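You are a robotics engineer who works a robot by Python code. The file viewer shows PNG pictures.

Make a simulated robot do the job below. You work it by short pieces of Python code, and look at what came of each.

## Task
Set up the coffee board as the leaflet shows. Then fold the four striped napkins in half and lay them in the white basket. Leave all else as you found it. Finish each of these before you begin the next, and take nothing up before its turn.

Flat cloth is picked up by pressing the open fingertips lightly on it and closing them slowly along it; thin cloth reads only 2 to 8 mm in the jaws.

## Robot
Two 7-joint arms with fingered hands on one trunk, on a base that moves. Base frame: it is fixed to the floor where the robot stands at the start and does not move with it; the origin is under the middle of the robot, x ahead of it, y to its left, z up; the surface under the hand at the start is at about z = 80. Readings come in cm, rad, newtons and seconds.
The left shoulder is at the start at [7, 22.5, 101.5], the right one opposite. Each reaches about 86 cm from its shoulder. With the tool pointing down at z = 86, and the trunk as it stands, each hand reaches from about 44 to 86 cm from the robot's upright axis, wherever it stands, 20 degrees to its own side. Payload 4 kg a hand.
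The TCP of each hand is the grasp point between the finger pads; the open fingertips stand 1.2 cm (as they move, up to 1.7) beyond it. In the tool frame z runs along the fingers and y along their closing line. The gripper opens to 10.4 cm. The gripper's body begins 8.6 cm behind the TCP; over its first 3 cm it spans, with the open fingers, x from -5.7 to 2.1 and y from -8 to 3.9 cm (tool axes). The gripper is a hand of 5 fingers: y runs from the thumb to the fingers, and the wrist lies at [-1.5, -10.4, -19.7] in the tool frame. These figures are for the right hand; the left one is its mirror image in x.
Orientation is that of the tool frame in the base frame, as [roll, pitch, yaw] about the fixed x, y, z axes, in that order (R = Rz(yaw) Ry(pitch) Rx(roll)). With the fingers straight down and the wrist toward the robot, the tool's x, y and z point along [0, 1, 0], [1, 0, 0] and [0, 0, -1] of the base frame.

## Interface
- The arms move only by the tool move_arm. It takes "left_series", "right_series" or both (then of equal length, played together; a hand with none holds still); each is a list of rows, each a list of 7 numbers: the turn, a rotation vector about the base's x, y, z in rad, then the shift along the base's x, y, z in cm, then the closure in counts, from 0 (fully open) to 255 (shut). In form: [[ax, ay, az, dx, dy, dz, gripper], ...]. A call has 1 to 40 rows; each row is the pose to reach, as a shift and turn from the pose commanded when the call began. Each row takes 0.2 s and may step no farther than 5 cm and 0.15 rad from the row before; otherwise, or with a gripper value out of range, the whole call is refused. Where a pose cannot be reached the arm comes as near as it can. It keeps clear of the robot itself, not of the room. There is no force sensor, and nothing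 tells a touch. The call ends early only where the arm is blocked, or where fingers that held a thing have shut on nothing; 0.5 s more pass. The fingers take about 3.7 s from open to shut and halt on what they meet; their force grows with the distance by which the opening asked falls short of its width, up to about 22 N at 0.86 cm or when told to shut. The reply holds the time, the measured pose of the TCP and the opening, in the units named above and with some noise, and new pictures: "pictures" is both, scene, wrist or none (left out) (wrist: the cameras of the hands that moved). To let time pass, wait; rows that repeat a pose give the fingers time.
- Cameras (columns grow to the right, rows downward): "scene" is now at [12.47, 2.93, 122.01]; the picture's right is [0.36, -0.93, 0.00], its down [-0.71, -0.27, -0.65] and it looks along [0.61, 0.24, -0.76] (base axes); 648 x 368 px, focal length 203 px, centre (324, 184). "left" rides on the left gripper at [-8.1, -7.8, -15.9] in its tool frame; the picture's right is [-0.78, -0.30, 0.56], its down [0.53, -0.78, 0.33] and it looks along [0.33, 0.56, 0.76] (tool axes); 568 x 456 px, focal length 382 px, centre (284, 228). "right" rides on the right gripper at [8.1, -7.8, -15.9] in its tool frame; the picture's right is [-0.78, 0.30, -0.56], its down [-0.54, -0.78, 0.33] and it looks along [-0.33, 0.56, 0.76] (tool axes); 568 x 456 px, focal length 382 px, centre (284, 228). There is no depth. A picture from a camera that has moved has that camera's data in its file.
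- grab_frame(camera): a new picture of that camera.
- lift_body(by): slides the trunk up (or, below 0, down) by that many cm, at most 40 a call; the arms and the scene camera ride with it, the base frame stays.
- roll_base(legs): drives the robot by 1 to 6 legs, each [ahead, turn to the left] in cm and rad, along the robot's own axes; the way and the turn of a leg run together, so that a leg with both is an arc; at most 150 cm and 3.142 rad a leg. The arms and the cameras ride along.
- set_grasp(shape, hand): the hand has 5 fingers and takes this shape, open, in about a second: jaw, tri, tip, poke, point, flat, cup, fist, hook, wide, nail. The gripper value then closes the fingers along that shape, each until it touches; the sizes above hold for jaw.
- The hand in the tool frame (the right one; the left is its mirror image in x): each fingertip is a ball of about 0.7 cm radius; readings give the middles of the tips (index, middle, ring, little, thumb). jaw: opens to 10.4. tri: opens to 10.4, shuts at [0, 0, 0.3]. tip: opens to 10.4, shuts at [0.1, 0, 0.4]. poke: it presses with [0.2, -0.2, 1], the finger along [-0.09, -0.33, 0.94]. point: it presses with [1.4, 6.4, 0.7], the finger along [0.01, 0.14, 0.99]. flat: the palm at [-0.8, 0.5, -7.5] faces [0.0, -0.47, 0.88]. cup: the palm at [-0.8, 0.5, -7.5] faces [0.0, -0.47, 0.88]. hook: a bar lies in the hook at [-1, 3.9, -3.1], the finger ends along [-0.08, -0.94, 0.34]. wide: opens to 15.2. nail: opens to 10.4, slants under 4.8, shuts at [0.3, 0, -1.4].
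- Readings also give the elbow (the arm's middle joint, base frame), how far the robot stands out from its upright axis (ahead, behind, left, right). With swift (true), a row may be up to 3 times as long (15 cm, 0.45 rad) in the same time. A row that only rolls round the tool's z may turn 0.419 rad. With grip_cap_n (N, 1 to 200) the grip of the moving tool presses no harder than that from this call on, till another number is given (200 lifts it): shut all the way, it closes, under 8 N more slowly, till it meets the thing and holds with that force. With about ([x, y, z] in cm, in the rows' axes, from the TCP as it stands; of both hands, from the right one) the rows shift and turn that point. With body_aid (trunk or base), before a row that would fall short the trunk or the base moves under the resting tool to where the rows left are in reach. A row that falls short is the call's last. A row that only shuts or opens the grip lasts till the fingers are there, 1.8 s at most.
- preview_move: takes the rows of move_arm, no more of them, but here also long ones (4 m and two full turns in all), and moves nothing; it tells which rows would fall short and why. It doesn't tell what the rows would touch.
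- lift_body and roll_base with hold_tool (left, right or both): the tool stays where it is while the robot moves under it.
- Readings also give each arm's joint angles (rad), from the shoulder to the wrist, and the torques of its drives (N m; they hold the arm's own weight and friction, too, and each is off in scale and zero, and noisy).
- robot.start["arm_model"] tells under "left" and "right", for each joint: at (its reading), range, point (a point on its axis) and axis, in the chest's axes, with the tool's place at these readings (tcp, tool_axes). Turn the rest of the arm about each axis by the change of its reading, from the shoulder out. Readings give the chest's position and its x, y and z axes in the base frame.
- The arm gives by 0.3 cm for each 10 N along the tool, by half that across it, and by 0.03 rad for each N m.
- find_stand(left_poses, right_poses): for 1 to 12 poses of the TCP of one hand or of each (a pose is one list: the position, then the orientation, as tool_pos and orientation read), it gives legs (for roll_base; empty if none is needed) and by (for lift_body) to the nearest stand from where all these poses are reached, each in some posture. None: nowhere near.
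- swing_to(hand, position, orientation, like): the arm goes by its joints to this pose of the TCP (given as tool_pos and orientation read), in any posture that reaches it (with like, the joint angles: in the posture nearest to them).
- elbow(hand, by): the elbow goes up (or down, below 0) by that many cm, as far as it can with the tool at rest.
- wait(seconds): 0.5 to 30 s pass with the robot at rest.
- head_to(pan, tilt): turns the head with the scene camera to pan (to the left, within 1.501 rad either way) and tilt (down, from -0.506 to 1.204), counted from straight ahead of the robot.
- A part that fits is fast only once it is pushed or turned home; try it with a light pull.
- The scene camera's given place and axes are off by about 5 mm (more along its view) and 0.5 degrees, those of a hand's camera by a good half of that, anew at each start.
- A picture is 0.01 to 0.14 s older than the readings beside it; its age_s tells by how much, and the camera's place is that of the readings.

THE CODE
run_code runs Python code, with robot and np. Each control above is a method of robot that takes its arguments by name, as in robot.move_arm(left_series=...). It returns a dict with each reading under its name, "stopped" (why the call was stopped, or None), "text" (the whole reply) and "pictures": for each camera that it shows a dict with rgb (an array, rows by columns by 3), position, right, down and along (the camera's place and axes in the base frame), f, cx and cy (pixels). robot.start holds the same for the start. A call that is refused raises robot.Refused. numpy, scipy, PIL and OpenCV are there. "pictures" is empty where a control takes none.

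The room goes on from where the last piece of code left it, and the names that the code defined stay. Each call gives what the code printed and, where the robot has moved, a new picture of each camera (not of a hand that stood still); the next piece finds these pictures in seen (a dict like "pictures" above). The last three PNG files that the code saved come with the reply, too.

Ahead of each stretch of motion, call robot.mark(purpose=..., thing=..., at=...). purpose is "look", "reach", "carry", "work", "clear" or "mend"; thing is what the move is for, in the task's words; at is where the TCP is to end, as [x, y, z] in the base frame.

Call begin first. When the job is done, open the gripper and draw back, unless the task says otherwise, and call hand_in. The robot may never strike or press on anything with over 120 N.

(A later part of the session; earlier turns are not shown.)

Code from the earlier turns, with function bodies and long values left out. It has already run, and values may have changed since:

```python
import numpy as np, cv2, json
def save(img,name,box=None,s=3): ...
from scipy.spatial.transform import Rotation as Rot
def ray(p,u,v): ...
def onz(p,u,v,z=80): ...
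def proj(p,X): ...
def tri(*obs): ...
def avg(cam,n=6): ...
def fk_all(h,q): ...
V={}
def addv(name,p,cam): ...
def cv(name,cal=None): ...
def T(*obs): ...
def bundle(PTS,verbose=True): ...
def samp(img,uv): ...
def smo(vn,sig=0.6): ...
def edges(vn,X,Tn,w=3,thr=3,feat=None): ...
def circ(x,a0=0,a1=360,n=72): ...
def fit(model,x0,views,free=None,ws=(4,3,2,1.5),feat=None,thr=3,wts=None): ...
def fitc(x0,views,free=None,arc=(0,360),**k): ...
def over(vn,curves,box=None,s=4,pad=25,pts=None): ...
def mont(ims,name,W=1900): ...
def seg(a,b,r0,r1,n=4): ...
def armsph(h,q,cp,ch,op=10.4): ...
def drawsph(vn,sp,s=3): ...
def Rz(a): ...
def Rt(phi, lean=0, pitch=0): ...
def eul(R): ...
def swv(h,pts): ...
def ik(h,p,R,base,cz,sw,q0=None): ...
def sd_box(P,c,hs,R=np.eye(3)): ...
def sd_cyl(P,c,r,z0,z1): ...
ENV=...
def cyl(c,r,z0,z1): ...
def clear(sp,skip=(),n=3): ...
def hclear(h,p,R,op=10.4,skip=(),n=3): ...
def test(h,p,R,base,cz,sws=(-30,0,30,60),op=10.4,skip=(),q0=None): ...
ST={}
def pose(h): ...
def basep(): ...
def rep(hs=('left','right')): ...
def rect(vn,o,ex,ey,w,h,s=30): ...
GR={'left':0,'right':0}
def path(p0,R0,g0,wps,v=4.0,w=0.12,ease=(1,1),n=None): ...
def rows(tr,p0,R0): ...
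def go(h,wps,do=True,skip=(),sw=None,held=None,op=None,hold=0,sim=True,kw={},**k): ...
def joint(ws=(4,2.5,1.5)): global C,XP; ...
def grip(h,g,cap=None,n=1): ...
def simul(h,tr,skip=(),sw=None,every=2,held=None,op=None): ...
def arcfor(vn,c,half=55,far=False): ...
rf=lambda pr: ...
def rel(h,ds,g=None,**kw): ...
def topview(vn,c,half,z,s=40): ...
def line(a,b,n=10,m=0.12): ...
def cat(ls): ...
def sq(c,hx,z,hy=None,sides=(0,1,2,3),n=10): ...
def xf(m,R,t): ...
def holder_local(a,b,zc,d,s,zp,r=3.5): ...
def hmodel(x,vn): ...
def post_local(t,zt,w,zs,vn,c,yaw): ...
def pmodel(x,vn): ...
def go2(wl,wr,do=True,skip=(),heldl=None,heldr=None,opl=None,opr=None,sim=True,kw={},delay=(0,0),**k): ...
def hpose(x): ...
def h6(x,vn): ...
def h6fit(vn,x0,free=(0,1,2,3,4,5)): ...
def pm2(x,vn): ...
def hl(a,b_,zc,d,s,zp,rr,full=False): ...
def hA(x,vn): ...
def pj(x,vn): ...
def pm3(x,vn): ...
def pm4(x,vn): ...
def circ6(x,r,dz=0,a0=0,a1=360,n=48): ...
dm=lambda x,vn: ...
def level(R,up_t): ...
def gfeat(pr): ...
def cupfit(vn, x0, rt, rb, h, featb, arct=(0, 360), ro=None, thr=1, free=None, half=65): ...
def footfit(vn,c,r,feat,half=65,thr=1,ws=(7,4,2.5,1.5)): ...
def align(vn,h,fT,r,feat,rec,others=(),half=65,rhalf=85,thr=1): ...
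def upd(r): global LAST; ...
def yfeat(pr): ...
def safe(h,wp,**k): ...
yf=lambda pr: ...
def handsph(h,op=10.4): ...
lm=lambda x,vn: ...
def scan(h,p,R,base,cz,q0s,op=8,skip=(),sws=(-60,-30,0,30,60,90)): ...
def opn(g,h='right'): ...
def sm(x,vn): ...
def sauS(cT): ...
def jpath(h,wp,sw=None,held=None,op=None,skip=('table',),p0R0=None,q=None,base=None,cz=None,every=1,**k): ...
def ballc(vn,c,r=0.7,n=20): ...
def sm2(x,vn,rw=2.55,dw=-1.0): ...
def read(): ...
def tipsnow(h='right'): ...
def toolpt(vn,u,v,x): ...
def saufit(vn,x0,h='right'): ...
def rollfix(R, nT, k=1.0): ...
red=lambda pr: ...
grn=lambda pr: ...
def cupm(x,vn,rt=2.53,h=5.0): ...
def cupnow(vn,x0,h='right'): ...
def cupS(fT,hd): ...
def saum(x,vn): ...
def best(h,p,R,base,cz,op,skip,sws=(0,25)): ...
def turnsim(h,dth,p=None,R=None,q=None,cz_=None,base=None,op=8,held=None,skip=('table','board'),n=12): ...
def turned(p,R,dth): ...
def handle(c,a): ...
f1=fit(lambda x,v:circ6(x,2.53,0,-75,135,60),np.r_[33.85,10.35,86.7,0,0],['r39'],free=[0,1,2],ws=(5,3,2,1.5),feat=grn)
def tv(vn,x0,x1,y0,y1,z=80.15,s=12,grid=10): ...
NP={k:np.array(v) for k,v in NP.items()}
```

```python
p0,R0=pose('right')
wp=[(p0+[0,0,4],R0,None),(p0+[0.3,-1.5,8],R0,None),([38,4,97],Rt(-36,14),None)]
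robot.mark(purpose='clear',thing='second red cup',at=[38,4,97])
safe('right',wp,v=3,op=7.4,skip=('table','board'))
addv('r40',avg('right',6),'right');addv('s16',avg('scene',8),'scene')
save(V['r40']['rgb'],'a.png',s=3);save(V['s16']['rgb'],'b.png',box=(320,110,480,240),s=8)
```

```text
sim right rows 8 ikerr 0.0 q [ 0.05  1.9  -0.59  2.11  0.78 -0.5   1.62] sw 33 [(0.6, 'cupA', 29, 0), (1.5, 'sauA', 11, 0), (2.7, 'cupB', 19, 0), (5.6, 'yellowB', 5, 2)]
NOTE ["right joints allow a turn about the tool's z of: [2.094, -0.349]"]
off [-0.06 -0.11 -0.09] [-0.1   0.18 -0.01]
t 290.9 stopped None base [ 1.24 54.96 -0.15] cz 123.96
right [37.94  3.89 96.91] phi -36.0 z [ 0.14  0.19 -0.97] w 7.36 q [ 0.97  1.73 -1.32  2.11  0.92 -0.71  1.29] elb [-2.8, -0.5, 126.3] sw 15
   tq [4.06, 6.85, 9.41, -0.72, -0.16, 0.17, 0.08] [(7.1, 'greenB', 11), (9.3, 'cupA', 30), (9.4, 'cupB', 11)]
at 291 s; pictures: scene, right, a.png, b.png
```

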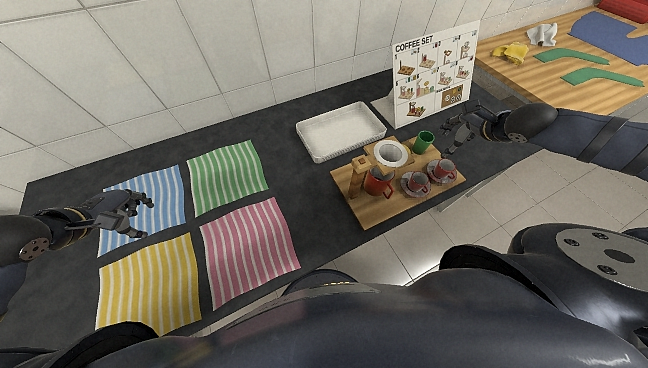

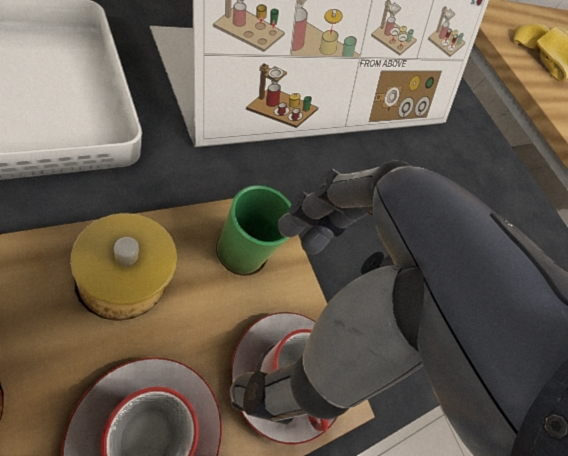

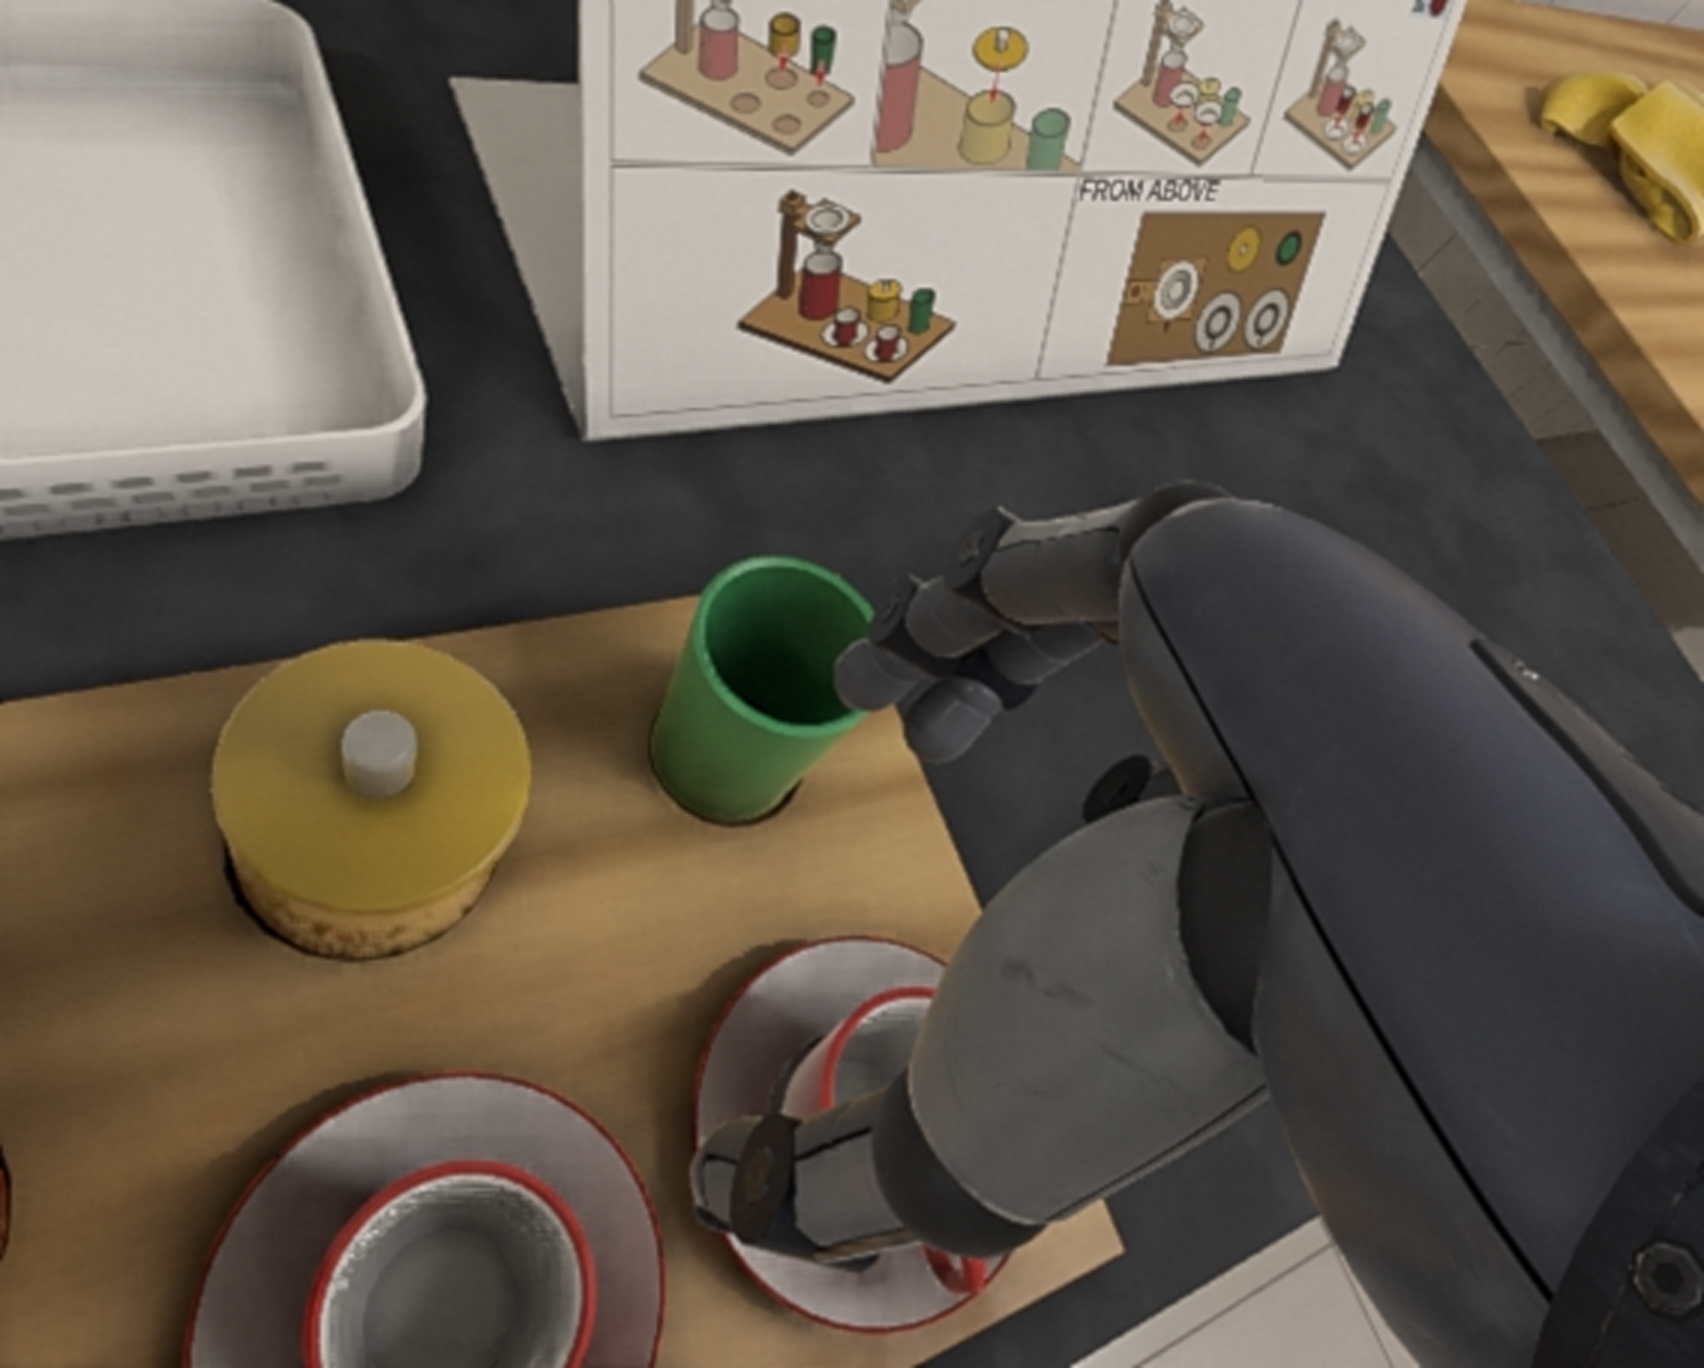

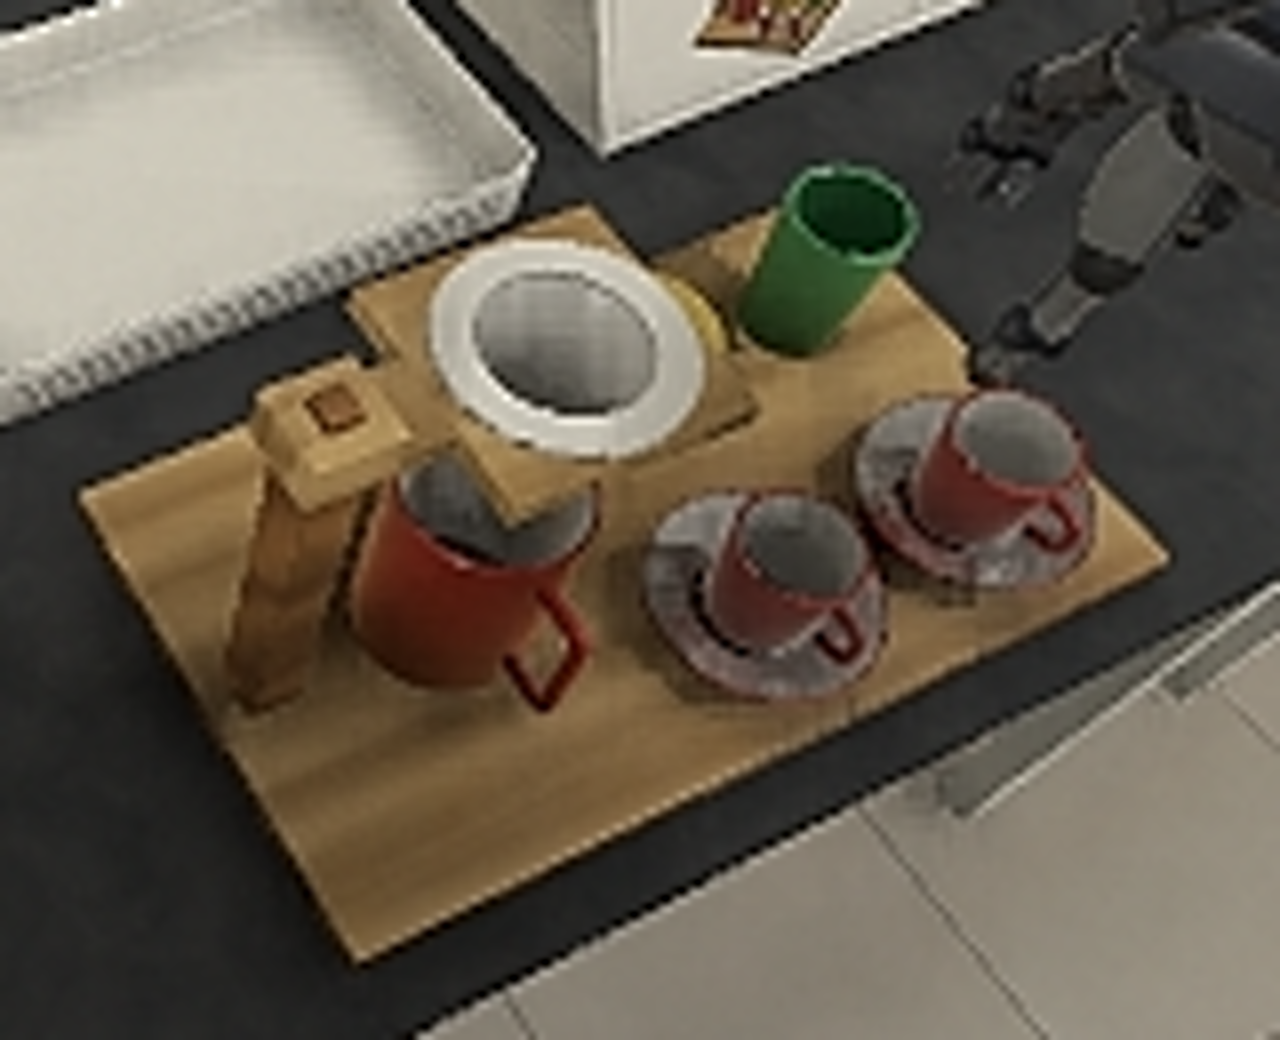

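```python
f1=fit(lambda x,v:circ6(x,2.53,0,-130,60,60),np.r_[33.8,10.38,86.68,0,0],['r40'],free=[0,1,2],ws=(4,2,1.5),feat=grn);print('cupA',f1)
f2=fit(lambda x,v:circ6(x,5.11,0,-130,50,60),np.r_[33.8,10.38,82.95,0,0],['r40'],free=[0,1,2],ws=(4,2,1.5),feat=grn);print('sauA',f2)
mont([over('s16',[handle([33.8,10.38,81.68],185.2),handle([34.95,-1.45,81.65],185.2),circ([33.8,10.38,86.68,2.53],n=20)[0],circ([34.95,-1.45,86.65,2.53],n=20)[0]],s=14,pad=12)],'m.png')
BC=np.array([66.55,24.0]);BY=0.1;RB_=Rz(BY)
def basket_sd(P):
    L=(P-np.r_[BC,0])@RB_
    return np.min([sd_box(L,np.array(c),np.array(hs_)) for c,hs_ in [([9.85,0,82],[0.2,15.9,2]),([-9.85,0,82],[0.2,15.9,2]),([0,15.75,82],[10,0.2,2]),([0,-15.75,82],[10,0.2,2])]],0)
ENV['basket']=basket_sd
HW=10.2;TOE=6;LEAN=5
def Fr(yaw,pitch=0): return Rz(yaw)@Rot.from_euler('y',-pitch,degrees=True).as_matrix()
def hands(c,F,hw=None):
    hw=HW if hw is None else hw
    return {'left':(np.array(c,float)+F@[0,hw,0],F@Rt(-TOE,-LEAN)),'right':(np.array(c,float)+F@[0,-hw,0],F@Rt(TOE,LEAN))}
def bk(u,z,v=0): return np.r_[BC+(RB_@[u,v,0])[:2],z]
def napframe(k):
    P=NP[k];r=(P[1]+P[2])/2;l=(P[0]+P[3])/2;yaw=np.arctan2(*(l-r)[[1,0]])-np.pi/2
    return np.r_[(l+r)/2+0.2*np.array([np.cos(yaw),np.sin(yaw)])+0.25*np.array([np.sin(yaw),-np.cos(yaw)])*0,81.2],yaw
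ST['left_shape']='tri';b,cz=basep();qL=np.array(ST['left_joint angles'])
QL=[qL,np.array([-1,-0.2,2,1.4,-0.3,-1.2,-2]),np.array([-0.5,0.8,1,1.5,0.5,-0.8,0])]
for name,c,F in [('green',napframe('green')[0],Fr(0.08)),('pink',napframe('pink')[0],Fr(0.08)),('high',bk(6,97),Fr(BY,20)),('start',bk(7.5,90),Fr(BY,20)),('mid',bk(1,86),Fr(BY,8)),('end',bk(-4,82.2),Fr(BY,0))]:
    H=hands(c,F);print(name,c)
    for h in H:
        for o in best(h,*H[h],b,cz,3,(),sws=(-15,20)) if h=='right' else [(sw,)+next(((q.round(2).tolist(),clear(armsph(h,q,[b[0],b[1],cz],b[2],3),('table','board'))[0]) for q,e,s in (ik(h,*H[h],b,cz,sw,q0) for q0 in QL) if e<0.02),(None,)) for sw in (-15,20)]: print('  ',h,o)
ST['left_shape']='tip'
```

```text
cupA (array([33.7 , 10.38, 86.86,  0.  ,  0.  ]), 0.08, 62)
sauA (array([33.77, 10.41, 82.82,  0.  ,  0.  ]), 0.1, 56)
green [63.1  71.29 81.2 ]
   left (-15, [0.46, 0.97, -0.76, 1.6, 0.66, -0.84, 0.77], (23.2, 'wall', 8))
   left (20, [1.26, 1.07, -1.9, 1.61, 0.64, -0.56, 1.32], (23.2, 'wall', 8))
   right (-15, [1.1, -0.15, -1.57, 0.85, 0.68, -0.82, 0.99], (2.3, 'holder', 59))
   right (20, [1.33, -0.21, -2.1, 0.85, 1.05, -0.62, 1.24], (7.4, 'holder', 58))
pink [34.2  68.32 81.2 ]
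   left (-15, [-0.82, 0.79, -0.02, 2.41, 0.05, -0.92, 0.91], (36.6, 'holder', 47))
   left (20, [-0.49, 1.32, -0.58, 2.41, -0.2, -0.97, 1.63], (36.6, 'holder', 47))
   right (-15, [1.01, 0.19, -1.92, 2.01, 0.22, -1.43, 1.75], (1.0, 'dripB', 61))
   right (20, [1.44, -0.07, -2.31, 2.01, 0.41, -1.26, 2.26], (7.1, 'holder', 56))
high [72.52 24.6  97.  ]
   left (-15, [1.27, -0.13, -1.46, 0.9, 0.28, -1.16, 1.43], (12.4, 'basket', 30))
   left (20, [1.53, -0.17, -1.98, 0.9, 0.7, -1.03, 1.7], (12.4, 'basket', 30))
   right (-15, [1.19, 0.66, -1.18, 0.91, 1.6, -0.55, -0.36], (5.5, 'leaflet', 39))
   right (20, [1.52, 0.66, -1.94, 0.91, 2.4, -0.3, -0.64], (5.5, 'leaflet', 39))
start [74.01 24.75 90.  ]
   left (-15, [1.19, -0.23, -1.51, 0.62, 0.21, -0.95, 1.47], (5.6, 'basket', 11))
   left (20, [1.37, -0.26, -2.05, 0.62, 0.66, -0.87, 1.69], (5.6, 'basket', 11))
   right (-15, [1.14, 0.5, -1.19, 0.6, 1.9, -0.48, -0.75], (4.8, 'leaflet', 42))
   right (20, [1.34, 0.51, -1.88, 0.6, 2.77, -0.35, -1.07], (4.8, 'leaflet', 42))
mid [67.55 24.1  86.  ]
   left (-15, [1.15, -0.17, -1.53, 0.8, 0.41, -1.07, 1.46], (4.2, 'basket', 11))
   left (20, [1.38, -0.22, -2.06, 0.8, 0.85, -0.93, 1.69], (4.2, 'basket', 11))
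   right (-15, [1.05, 0.63, -1.15, 0.84, 1.54, -0.63, -0.38], (4.2, 'basket', 11))
   right (20, [1.34, 0.64, -1.88, 0.84, 2.24, -0.39, -0.54], (4.2, 'basket', 11))
end [62.57 23.6  82.2 ]
   left (-15, [1.11, -0.16, -1.57, 0.86, 0.52, -1.1, 1.48], (1.0, 'basket', 20))
   left (20, [1.35, -0.22, -2.09, 0.86, 0.96, -0.93, 1.7], (1.0, 'basket', 20))
   right (-15, [0.96, 0.68, -1.1, 0.93, 1.42, -0.73, -0.28], (1.0, 'basket', 20))
   right (20, [1.3, 0.7, -1.87, 0.93, 2.03, -0.46, -0.36], (1.0, 'basket', 20))
at 291 s; pictures: m.png
```

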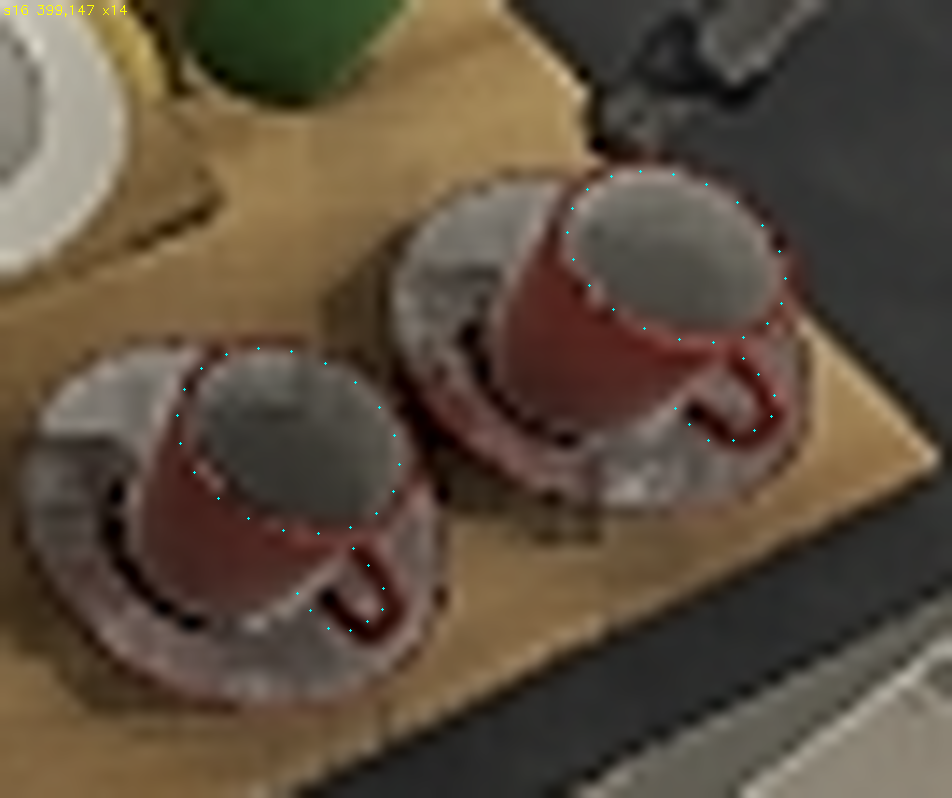

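```python
cG,yG=napframe('green');cG[:2]=[63.12,70.85];H=hands(cG+[0,0,3],Fr(yG));print(yG,{h:H[h][0] for h in H})
robot.mark(purpose='reach',thing='green striped napkin',at=list(map(float,hands(cG,Fr(yG))['right'][0])))
upd(robot.set_grasp(shape='tri',hand='left'));GR['left']=0
wr=[([48,7,97.5],Rt(-24,10),None),([57,21,97],Rt(-10,7),100),([62,42,96],Rt(3,5),128),(H['right'][0]+[0,-1,6],H['right'][1],None),(H['right'][0],H['right'][1],None)]
wl=[([52,86,98],Rt(-2,-3),100),(H['left'][0]+[-1,0.5,5],H['left'][1],128),(H['left'][0],H['left'][1],None)]
go2(wl,wr,do=False,skip=('table','board'),opl=8,opr=7,delay=(8,0))
```

```text
0.07998928479492018 {'left': array([62.3 , 81.02, 84.2 ]), 'right': array([63.94, 60.68, 84.2 ])}
sim left rows 21 ikerr 0.0 q [ 0.44  0.95 -0.65  1.67  0.67 -0.94  0.72] sw -20 [(22.1, 'wall', 8, 20), (36.6, 'basket', 47, 20), (39.9, 'holder', 47, 20), (43.2, 'post', 47, 14)]
sim right rows 21 ikerr 0.0 q [ 1.37 -0.15 -1.99  0.95  1.   -0.7   1.22] sw 15 [(6.2, 'holder', 28, 4), (6.8, 'greenB', 11, 0), (7.9, 'dripB', 28, 6), (8.2, 'yellowB', 30, 4)]
['every row is in reach']
at 292 s; pictures: scene, left
```

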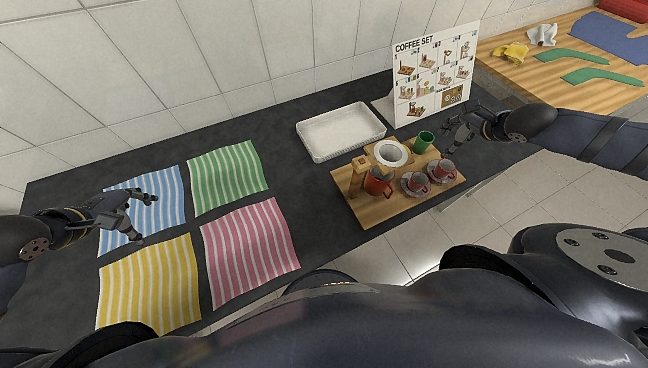

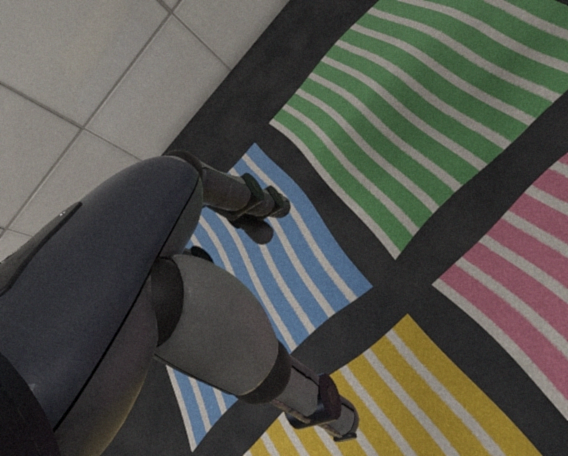

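```python
go2(wl,wr,sim=False,delay=(8,0))
addv('r41',avg('right',4),'right');addv('l45',avg('left',4),'left')
print(ST['left_fingertips'],ST['right_fingertips'])
```

```text
NOTE ["left joints allow a turn about the tool's z of: [2.269, -2.967]", "right joints allow a turn about the tool's z of: [0.524, -1.047]"]
off left [0.04 0.02 0.02] [ 0.3 -0.1  0. ]
off right [-0.02  0.05  0.  ] [ 0.23 -0.05 -0.27]
t 296.9 stopped None base [ 1.25 55.   -0.15] cz 123.96
left [62.34 81.04 84.22] phi -1.4 z [-0.   -0.08 -1.  ] w 5.22 q [ 0.33  0.84 -0.44  1.67  0.62 -1.03  0.59] elb [24.3, 98.5, 103.2] sw -30
   tq [10.38, 9.0, 6.33, 4.42, -0.34, 0.7, 0.07] [(3.2, 'table', 11), (22.7, 'wall', 8), (36.6, 'basket', 47)]
right [63.92 60.73 84.2 ] phi 10.3 z [-0.01  0.09 -1.  ] w 5.24 q [ 1.14 -0.1  -1.55  0.96  0.69 -0.89  1.  ] elb [34.8, 32.3, 110.4] sw -15
   tq [14.45, -1.45, 7.15, 2.52, -0.3, 0.22, 0.06] [(3.1, 'table', 11), (3.2, 'post', 59), (3.3, 'holder', 59)]
[[-0.86, 3.32, 0.43], [0.92, 3.3, 0.45], [2.52, -0.73, -5.49], [3.75, -0.82, -6.21], [0.07, -3.34, 0.33]] [[0.76, 3.29, 0.35], [-0.87, 3.3, 0.36], [-2.59, -0.67, -5.49], [-3.61, -0.86, -6.24], [-0.05, -3.39, 0.34]]
at 297 s; pictures: scene, right, left
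```

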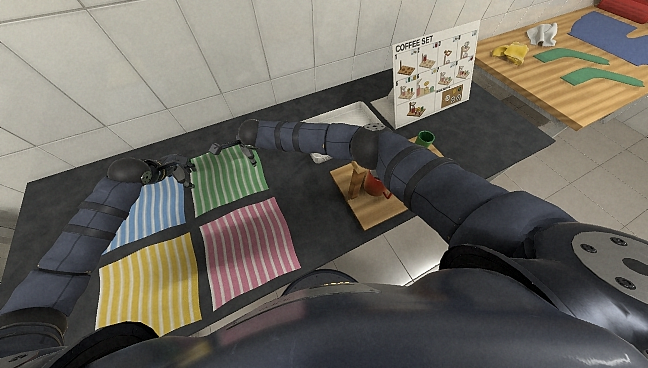

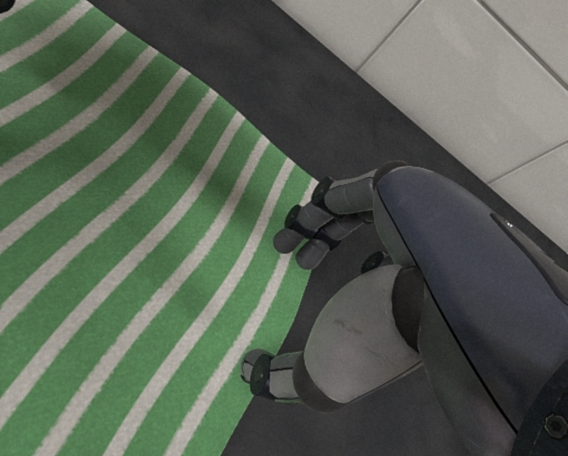

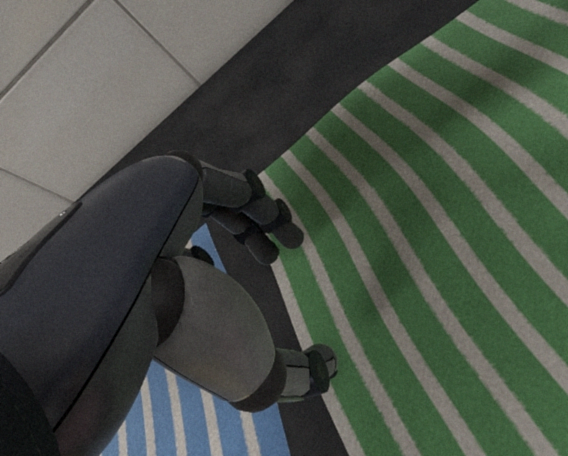

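```python
upd(robot.elbow(hand='right',by=5));rep(['right'])
def to2(H,g=None,dz=(0,),**kw):
    rw={}
    for h in H:
        p,R=pose(h);rw[h+'_series']=rows([(H[h][0]+[0,0,d],H[h][1],GR[h] if g is None else g) for d in dz],p,R)
    r=upd(robot.move_arm(**rw,**kw))
    if r['stopped']: print('STOPPED',r['stopped'])
    for h in H:
        if g is not None: GR[h]=g
        print('off',h,pose(h)[0]-H[h][0]-[0,0,dz[-1]],ST[h+'_gripper_width'],ST[h+'_fingertips'])
    return r
cG[2]=81.15;H=hands(cG,Fr(yG))
to2(H,dz=(2.3,1.3,0.6,0.2,0),grip_cap_n=14);rep()
```

```text
t 298.0 stopped None base [ 1.25 55.01 -0.15] cz 124.03
right [63.96 60.79 84.26] phi 10.3 z [-0.01  0.09 -1.  ] w 5.24 q [ 1.33 -0.13 -1.92  0.96  0.94 -0.74  1.19] elb [36.6, 33.0, 115.6] sw 10
   tq [14.76, -0.84, 7.69, -1.63, -0.17, 0.14, 0.0] [(3.1, 'table', 11), (7.3, 'holder', 58), (7.5, 'post', 58)]
NOTE ["left joints allow a turn about the tool's z of: [2.094, -2.793]", "right joints allow a turn about the tool's z of: [0.524, -0.349]"]
off left [-0.01  0.    0.1 ] 5.24 [[-0.86, 3.32, 0.43], [0.91, 3.31, 0.25], [2.52, -0.73, -5.49], [3.75, -0.82, -6.21], [0.07, -3.34, 0.33]]
off right [-0.02 -0.02  0.15] 5.24 [[0.76, 3.29, 0.35], [-0.76, 3.24, 0.42], [-2.59, -0.67, -5.49], [-3.61, -0.86, -6.24], [-0.05, -3.39, 0.34]]
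t 299.4 stopped None base [ 1.18 54.98 -0.15] cz 124.0
left [62.29 81.02 81.25] phi -1.4 z [ 0.   -0.08 -1.  ] w 5.24 q [ 0.31  0.81 -0.46  1.61  0.59 -0.96  0.58] elb [23.9, 97.8, 102.2] sw -30
   tq [9.03, 8.13, 5.49, 4.12, -0.32, 0.43, 0.09] [(0.1, 'table', 11), (22.8, 'wall', 8), (35.3, 'basket', 47)]
right [63.92 60.66 81.3 ] phi 10.9 z [-0.02  0.08 -1.  ] w 5.24 q [ 1.19 -0.14 -1.77  0.87  0.81 -0.75  1.08] elb [35.3, 33.5, 111.6] sw -2
   tq [12.67, -0.44, 5.58, -0.27, -0.24, -0.02, 0.08] [(0.3, 'table', 11), (4.1, 'holder', 58), (4.3, 'post', 59)]
at 299 s; pictures: scene, right, left
```

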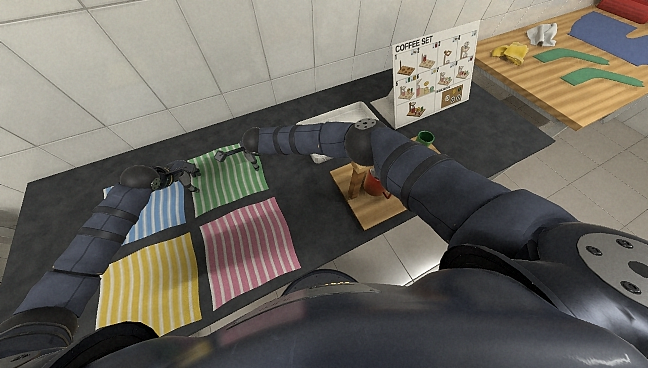

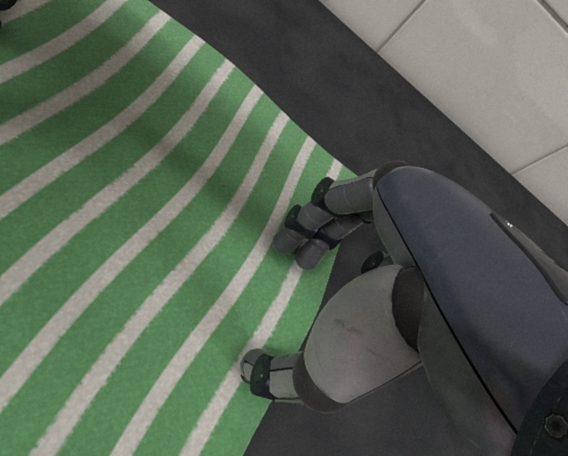

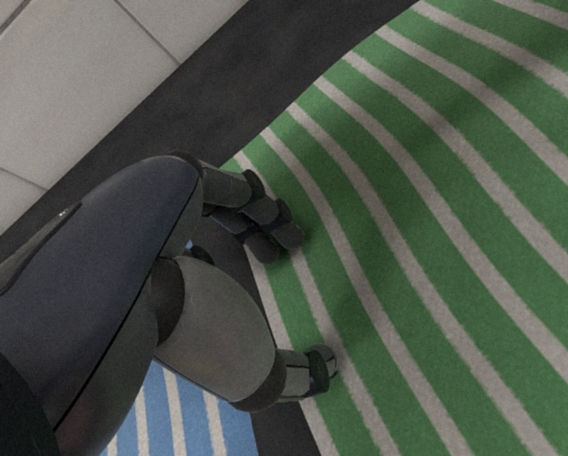

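```python
def pinch(dz=-0.1,g0=128):
    gs=[g0]+list(range(g0+11,222,11))+[255,255]
    rw=[[0,0,0,0,0,dz,g] for g in gs]
    r=upd(robot.move_arm(left_series=rw,right_series=rw,grip_cap_n=14));GR['left']=GR['right']=255
    for h in ('left','right'): print(h,ST[h+'_tool_pos'],ST[h+'_gripper_width'],ST[h+'_fingertips'])
    print(r['stopped'],ST['time_s'])
robot.mark(purpose='work',thing='green striped napkin',at=list(map(float,H['right'][0])))
pinch()
addv('r42',avg('right',4),'right');addv('l46',avg('left',4),'left');addv('s17',avg('scene',6),'scene')
save(V['r42']['rgb'],'a.png',s=2);save(V['l46']['rgb'],'b.png',s=2);save(V['s17']['rgb'],'c.png',box=(150,110,300,240),s=7)
```

```text
NOTE ["left joints allow a turn about the tool's z of: [2.094, -2.793]", "right joints allow a turn about the tool's z of: [0.524, -0.349]", 'stopped in row 5 (left hand): the held thing left the tool; the commanded pose is now the measured one']
left [62.22, 80.97, 81.29] 3.38 [[-0.78, 2.44, 0.33], [0.82, 2.24, 0.4], [2.46, -0.72, -5.43], [3.58, -0.78, -6.09], [0.0, -2.53, 0.34]]
right [64.03, 60.58, 81.32] 3.47 [[0.82, 2.41, 0.44], [-0.78, 2.69, 0.44], [-2.44, -0.69, -5.62], [-3.61, -0.86, -6.24], [0.0, -2.32, 0.29]]
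stopped in row 5 (left hand): the held thing left the tool; the commanded pose is now the measured one 302.4
at 302 s; pictures: scene, right, left, a.png, b.png, c.png
```

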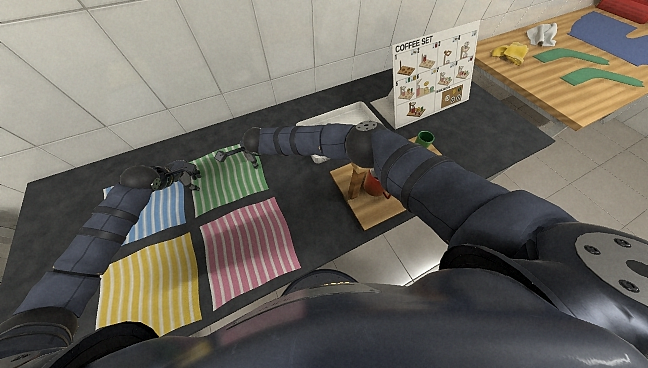

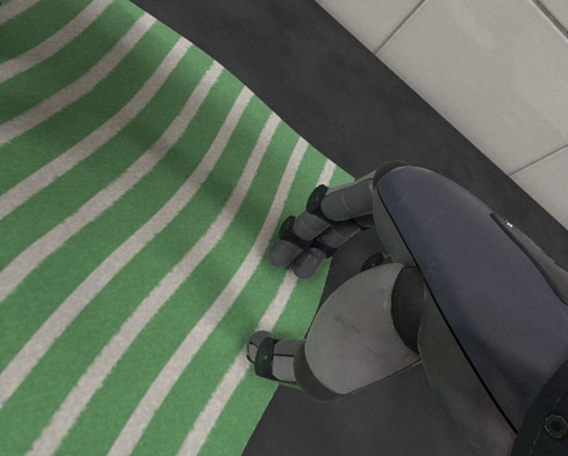

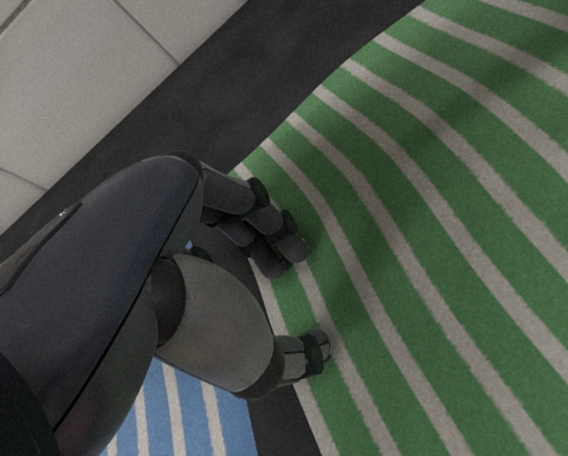

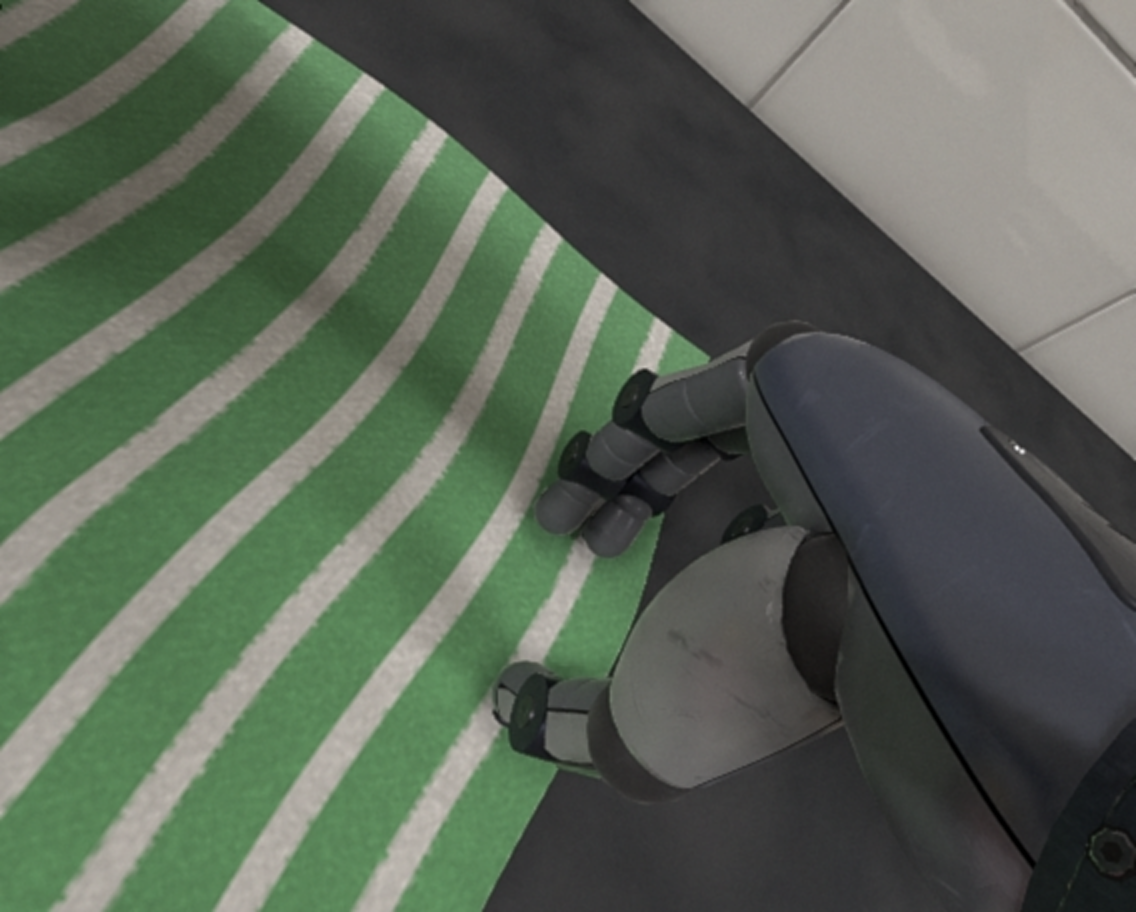

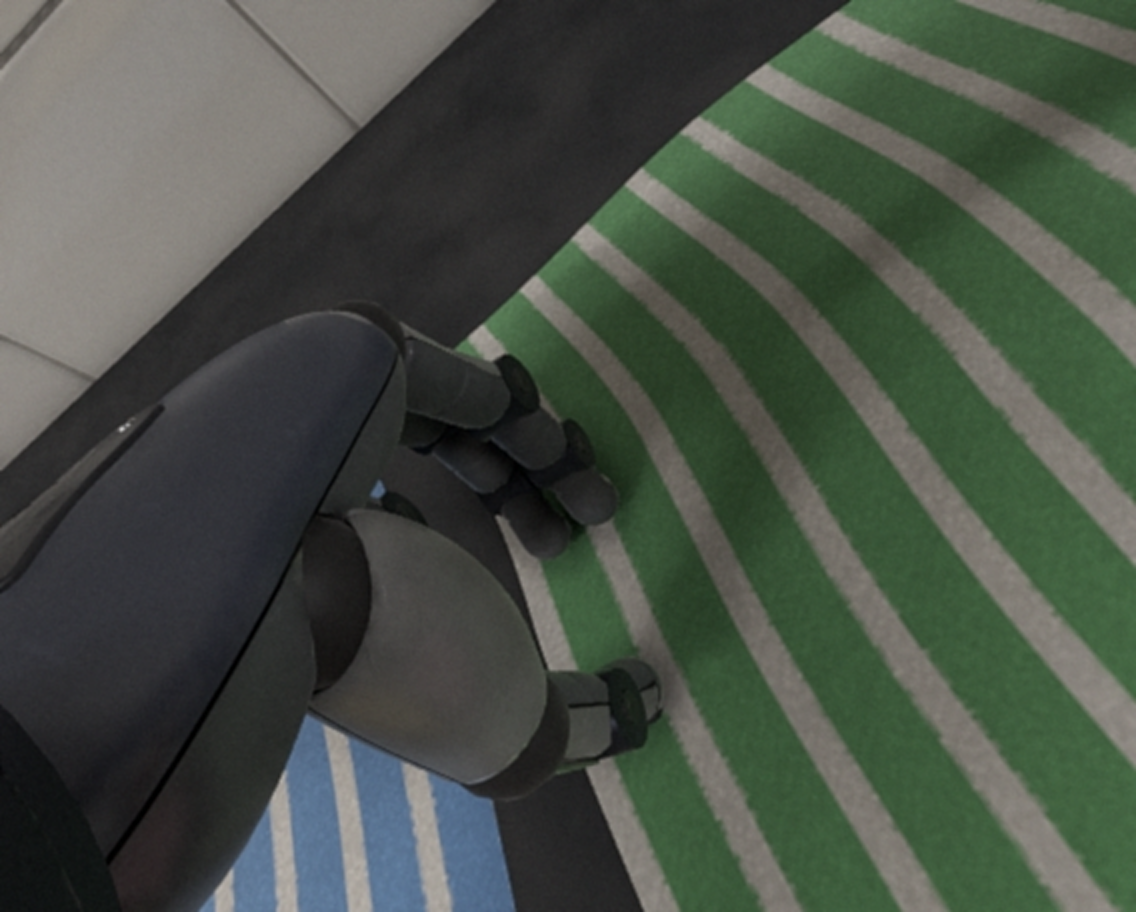

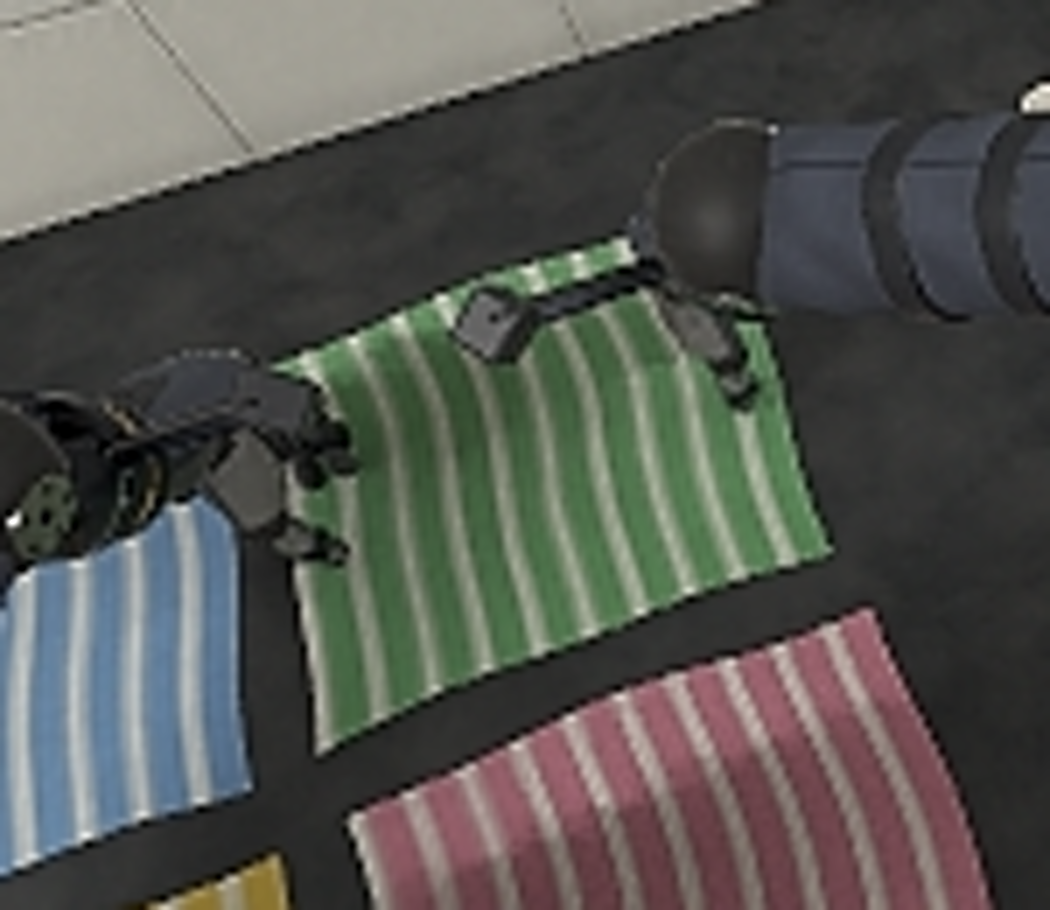

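```python
def tvp(vn,box,z=80.15,s=26,pts=()):
    im=tv(vn,*box,z=z,s=s,grid=5)
    for q in pts: cv2.circle(im,(int((box[3]-q[1])*s),int((box[1]-q[0])*s)),int(0.7*s),(255,0,0),1)
    return im
tr_=tipsnow('right')[[0,1,4]];tl_=tipsnow('left')[[0,1,4]];print(tr_,tl_)
mont([tvp('r41',(54,79,55,73)),tvp('r42',(54,79,55,73),pts=tr_),tvp('l45',(54,79,68,86)),tvp('l46',(54,79,68,86),pts=tl_),tvp('s16',(46,79,55,87),s=22),tvp('s17',(46,79,55,87),s=22)],'m.png')
print(LAST['text'] if isinstance(LAST,dict) else LAST)
```

```text
[[66.2 62.  80.9]
 [66.8 60.4 80.8]
 [61.8 60.2 80.9]] [[64.7 80.1 80.9]
 [64.6 81.8 80.7]
 [59.8 81.  80.9]]
time_s: 302.4
left_tool_pos: [62.22, 80.97, 81.29]
left_orientation: [3.14, 0.082, 1.546]
left_gripper_width: 3.38
left_shape: tri
left_fingertips: [[-0.78, 2.44, 0.33], [0.82, 2.24, 0.4], [2.46, -0.72, -5.43], [3.58, -0.78, -6.09], [0.0, -2.53, 0.34]]
left_joint angles: [0.307, 0.81, -0.457, 1.614, 0.586, -0.963, 0.583]
left_joint torques: [10.22, 8.51, 5.4, 3.74, -0.27, 0.55, 0.06]
left_elbow: [23.9, 97.8, 102.3]
right_tool_pos: [64.03, 60.58, 81.32]
right_orientation: [3.136, -0.08, 1.763]
right_gripper_width: 3.47
right_shape: tri
right_fingertips: [[0.82, 2.41, 0.44], [-0.78, 2.69, 0.44], [-2.44, -0.69, -5.62], [-3.61, -0.86, -6.24], [0.0, -2.32, 0.29]]
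right_joint angles: [1.173, -0.136, -1.73, 0.867, 0.782, -0.764, 1.061]
right_joint torques: [13.4, -1.87, 6.05, -0.16, -0.04, 0.11, 0.08]
right_elbow: [35.1, 33.4, 111.2]
left joints allow a turn about the tool's z of: [2.094, -2.793]
right joints allow a turn about the tool's z of: [0.524, -0.349]
trunk travel left (down, up): [-73.5, 20.5]
robot x, y, heading: [1.43, 55.23, -0.153]
stands out: [68.0, 27.0, 54.0, 31.0]
chest position: [1.2, 54.98, 124.02]
chest axes: [[0.988, -0.1542, 0.0002], [0.1542, 0.988, 0.0], [-0.0002, 0.0001, 1.0]]
head pan, tilt: [-0.201, 1.051]
stopped in row 5 (left hand): the held thing left the tool; the commanded pose is now the measured one
at 302 s; pictures: scene, m.png
```

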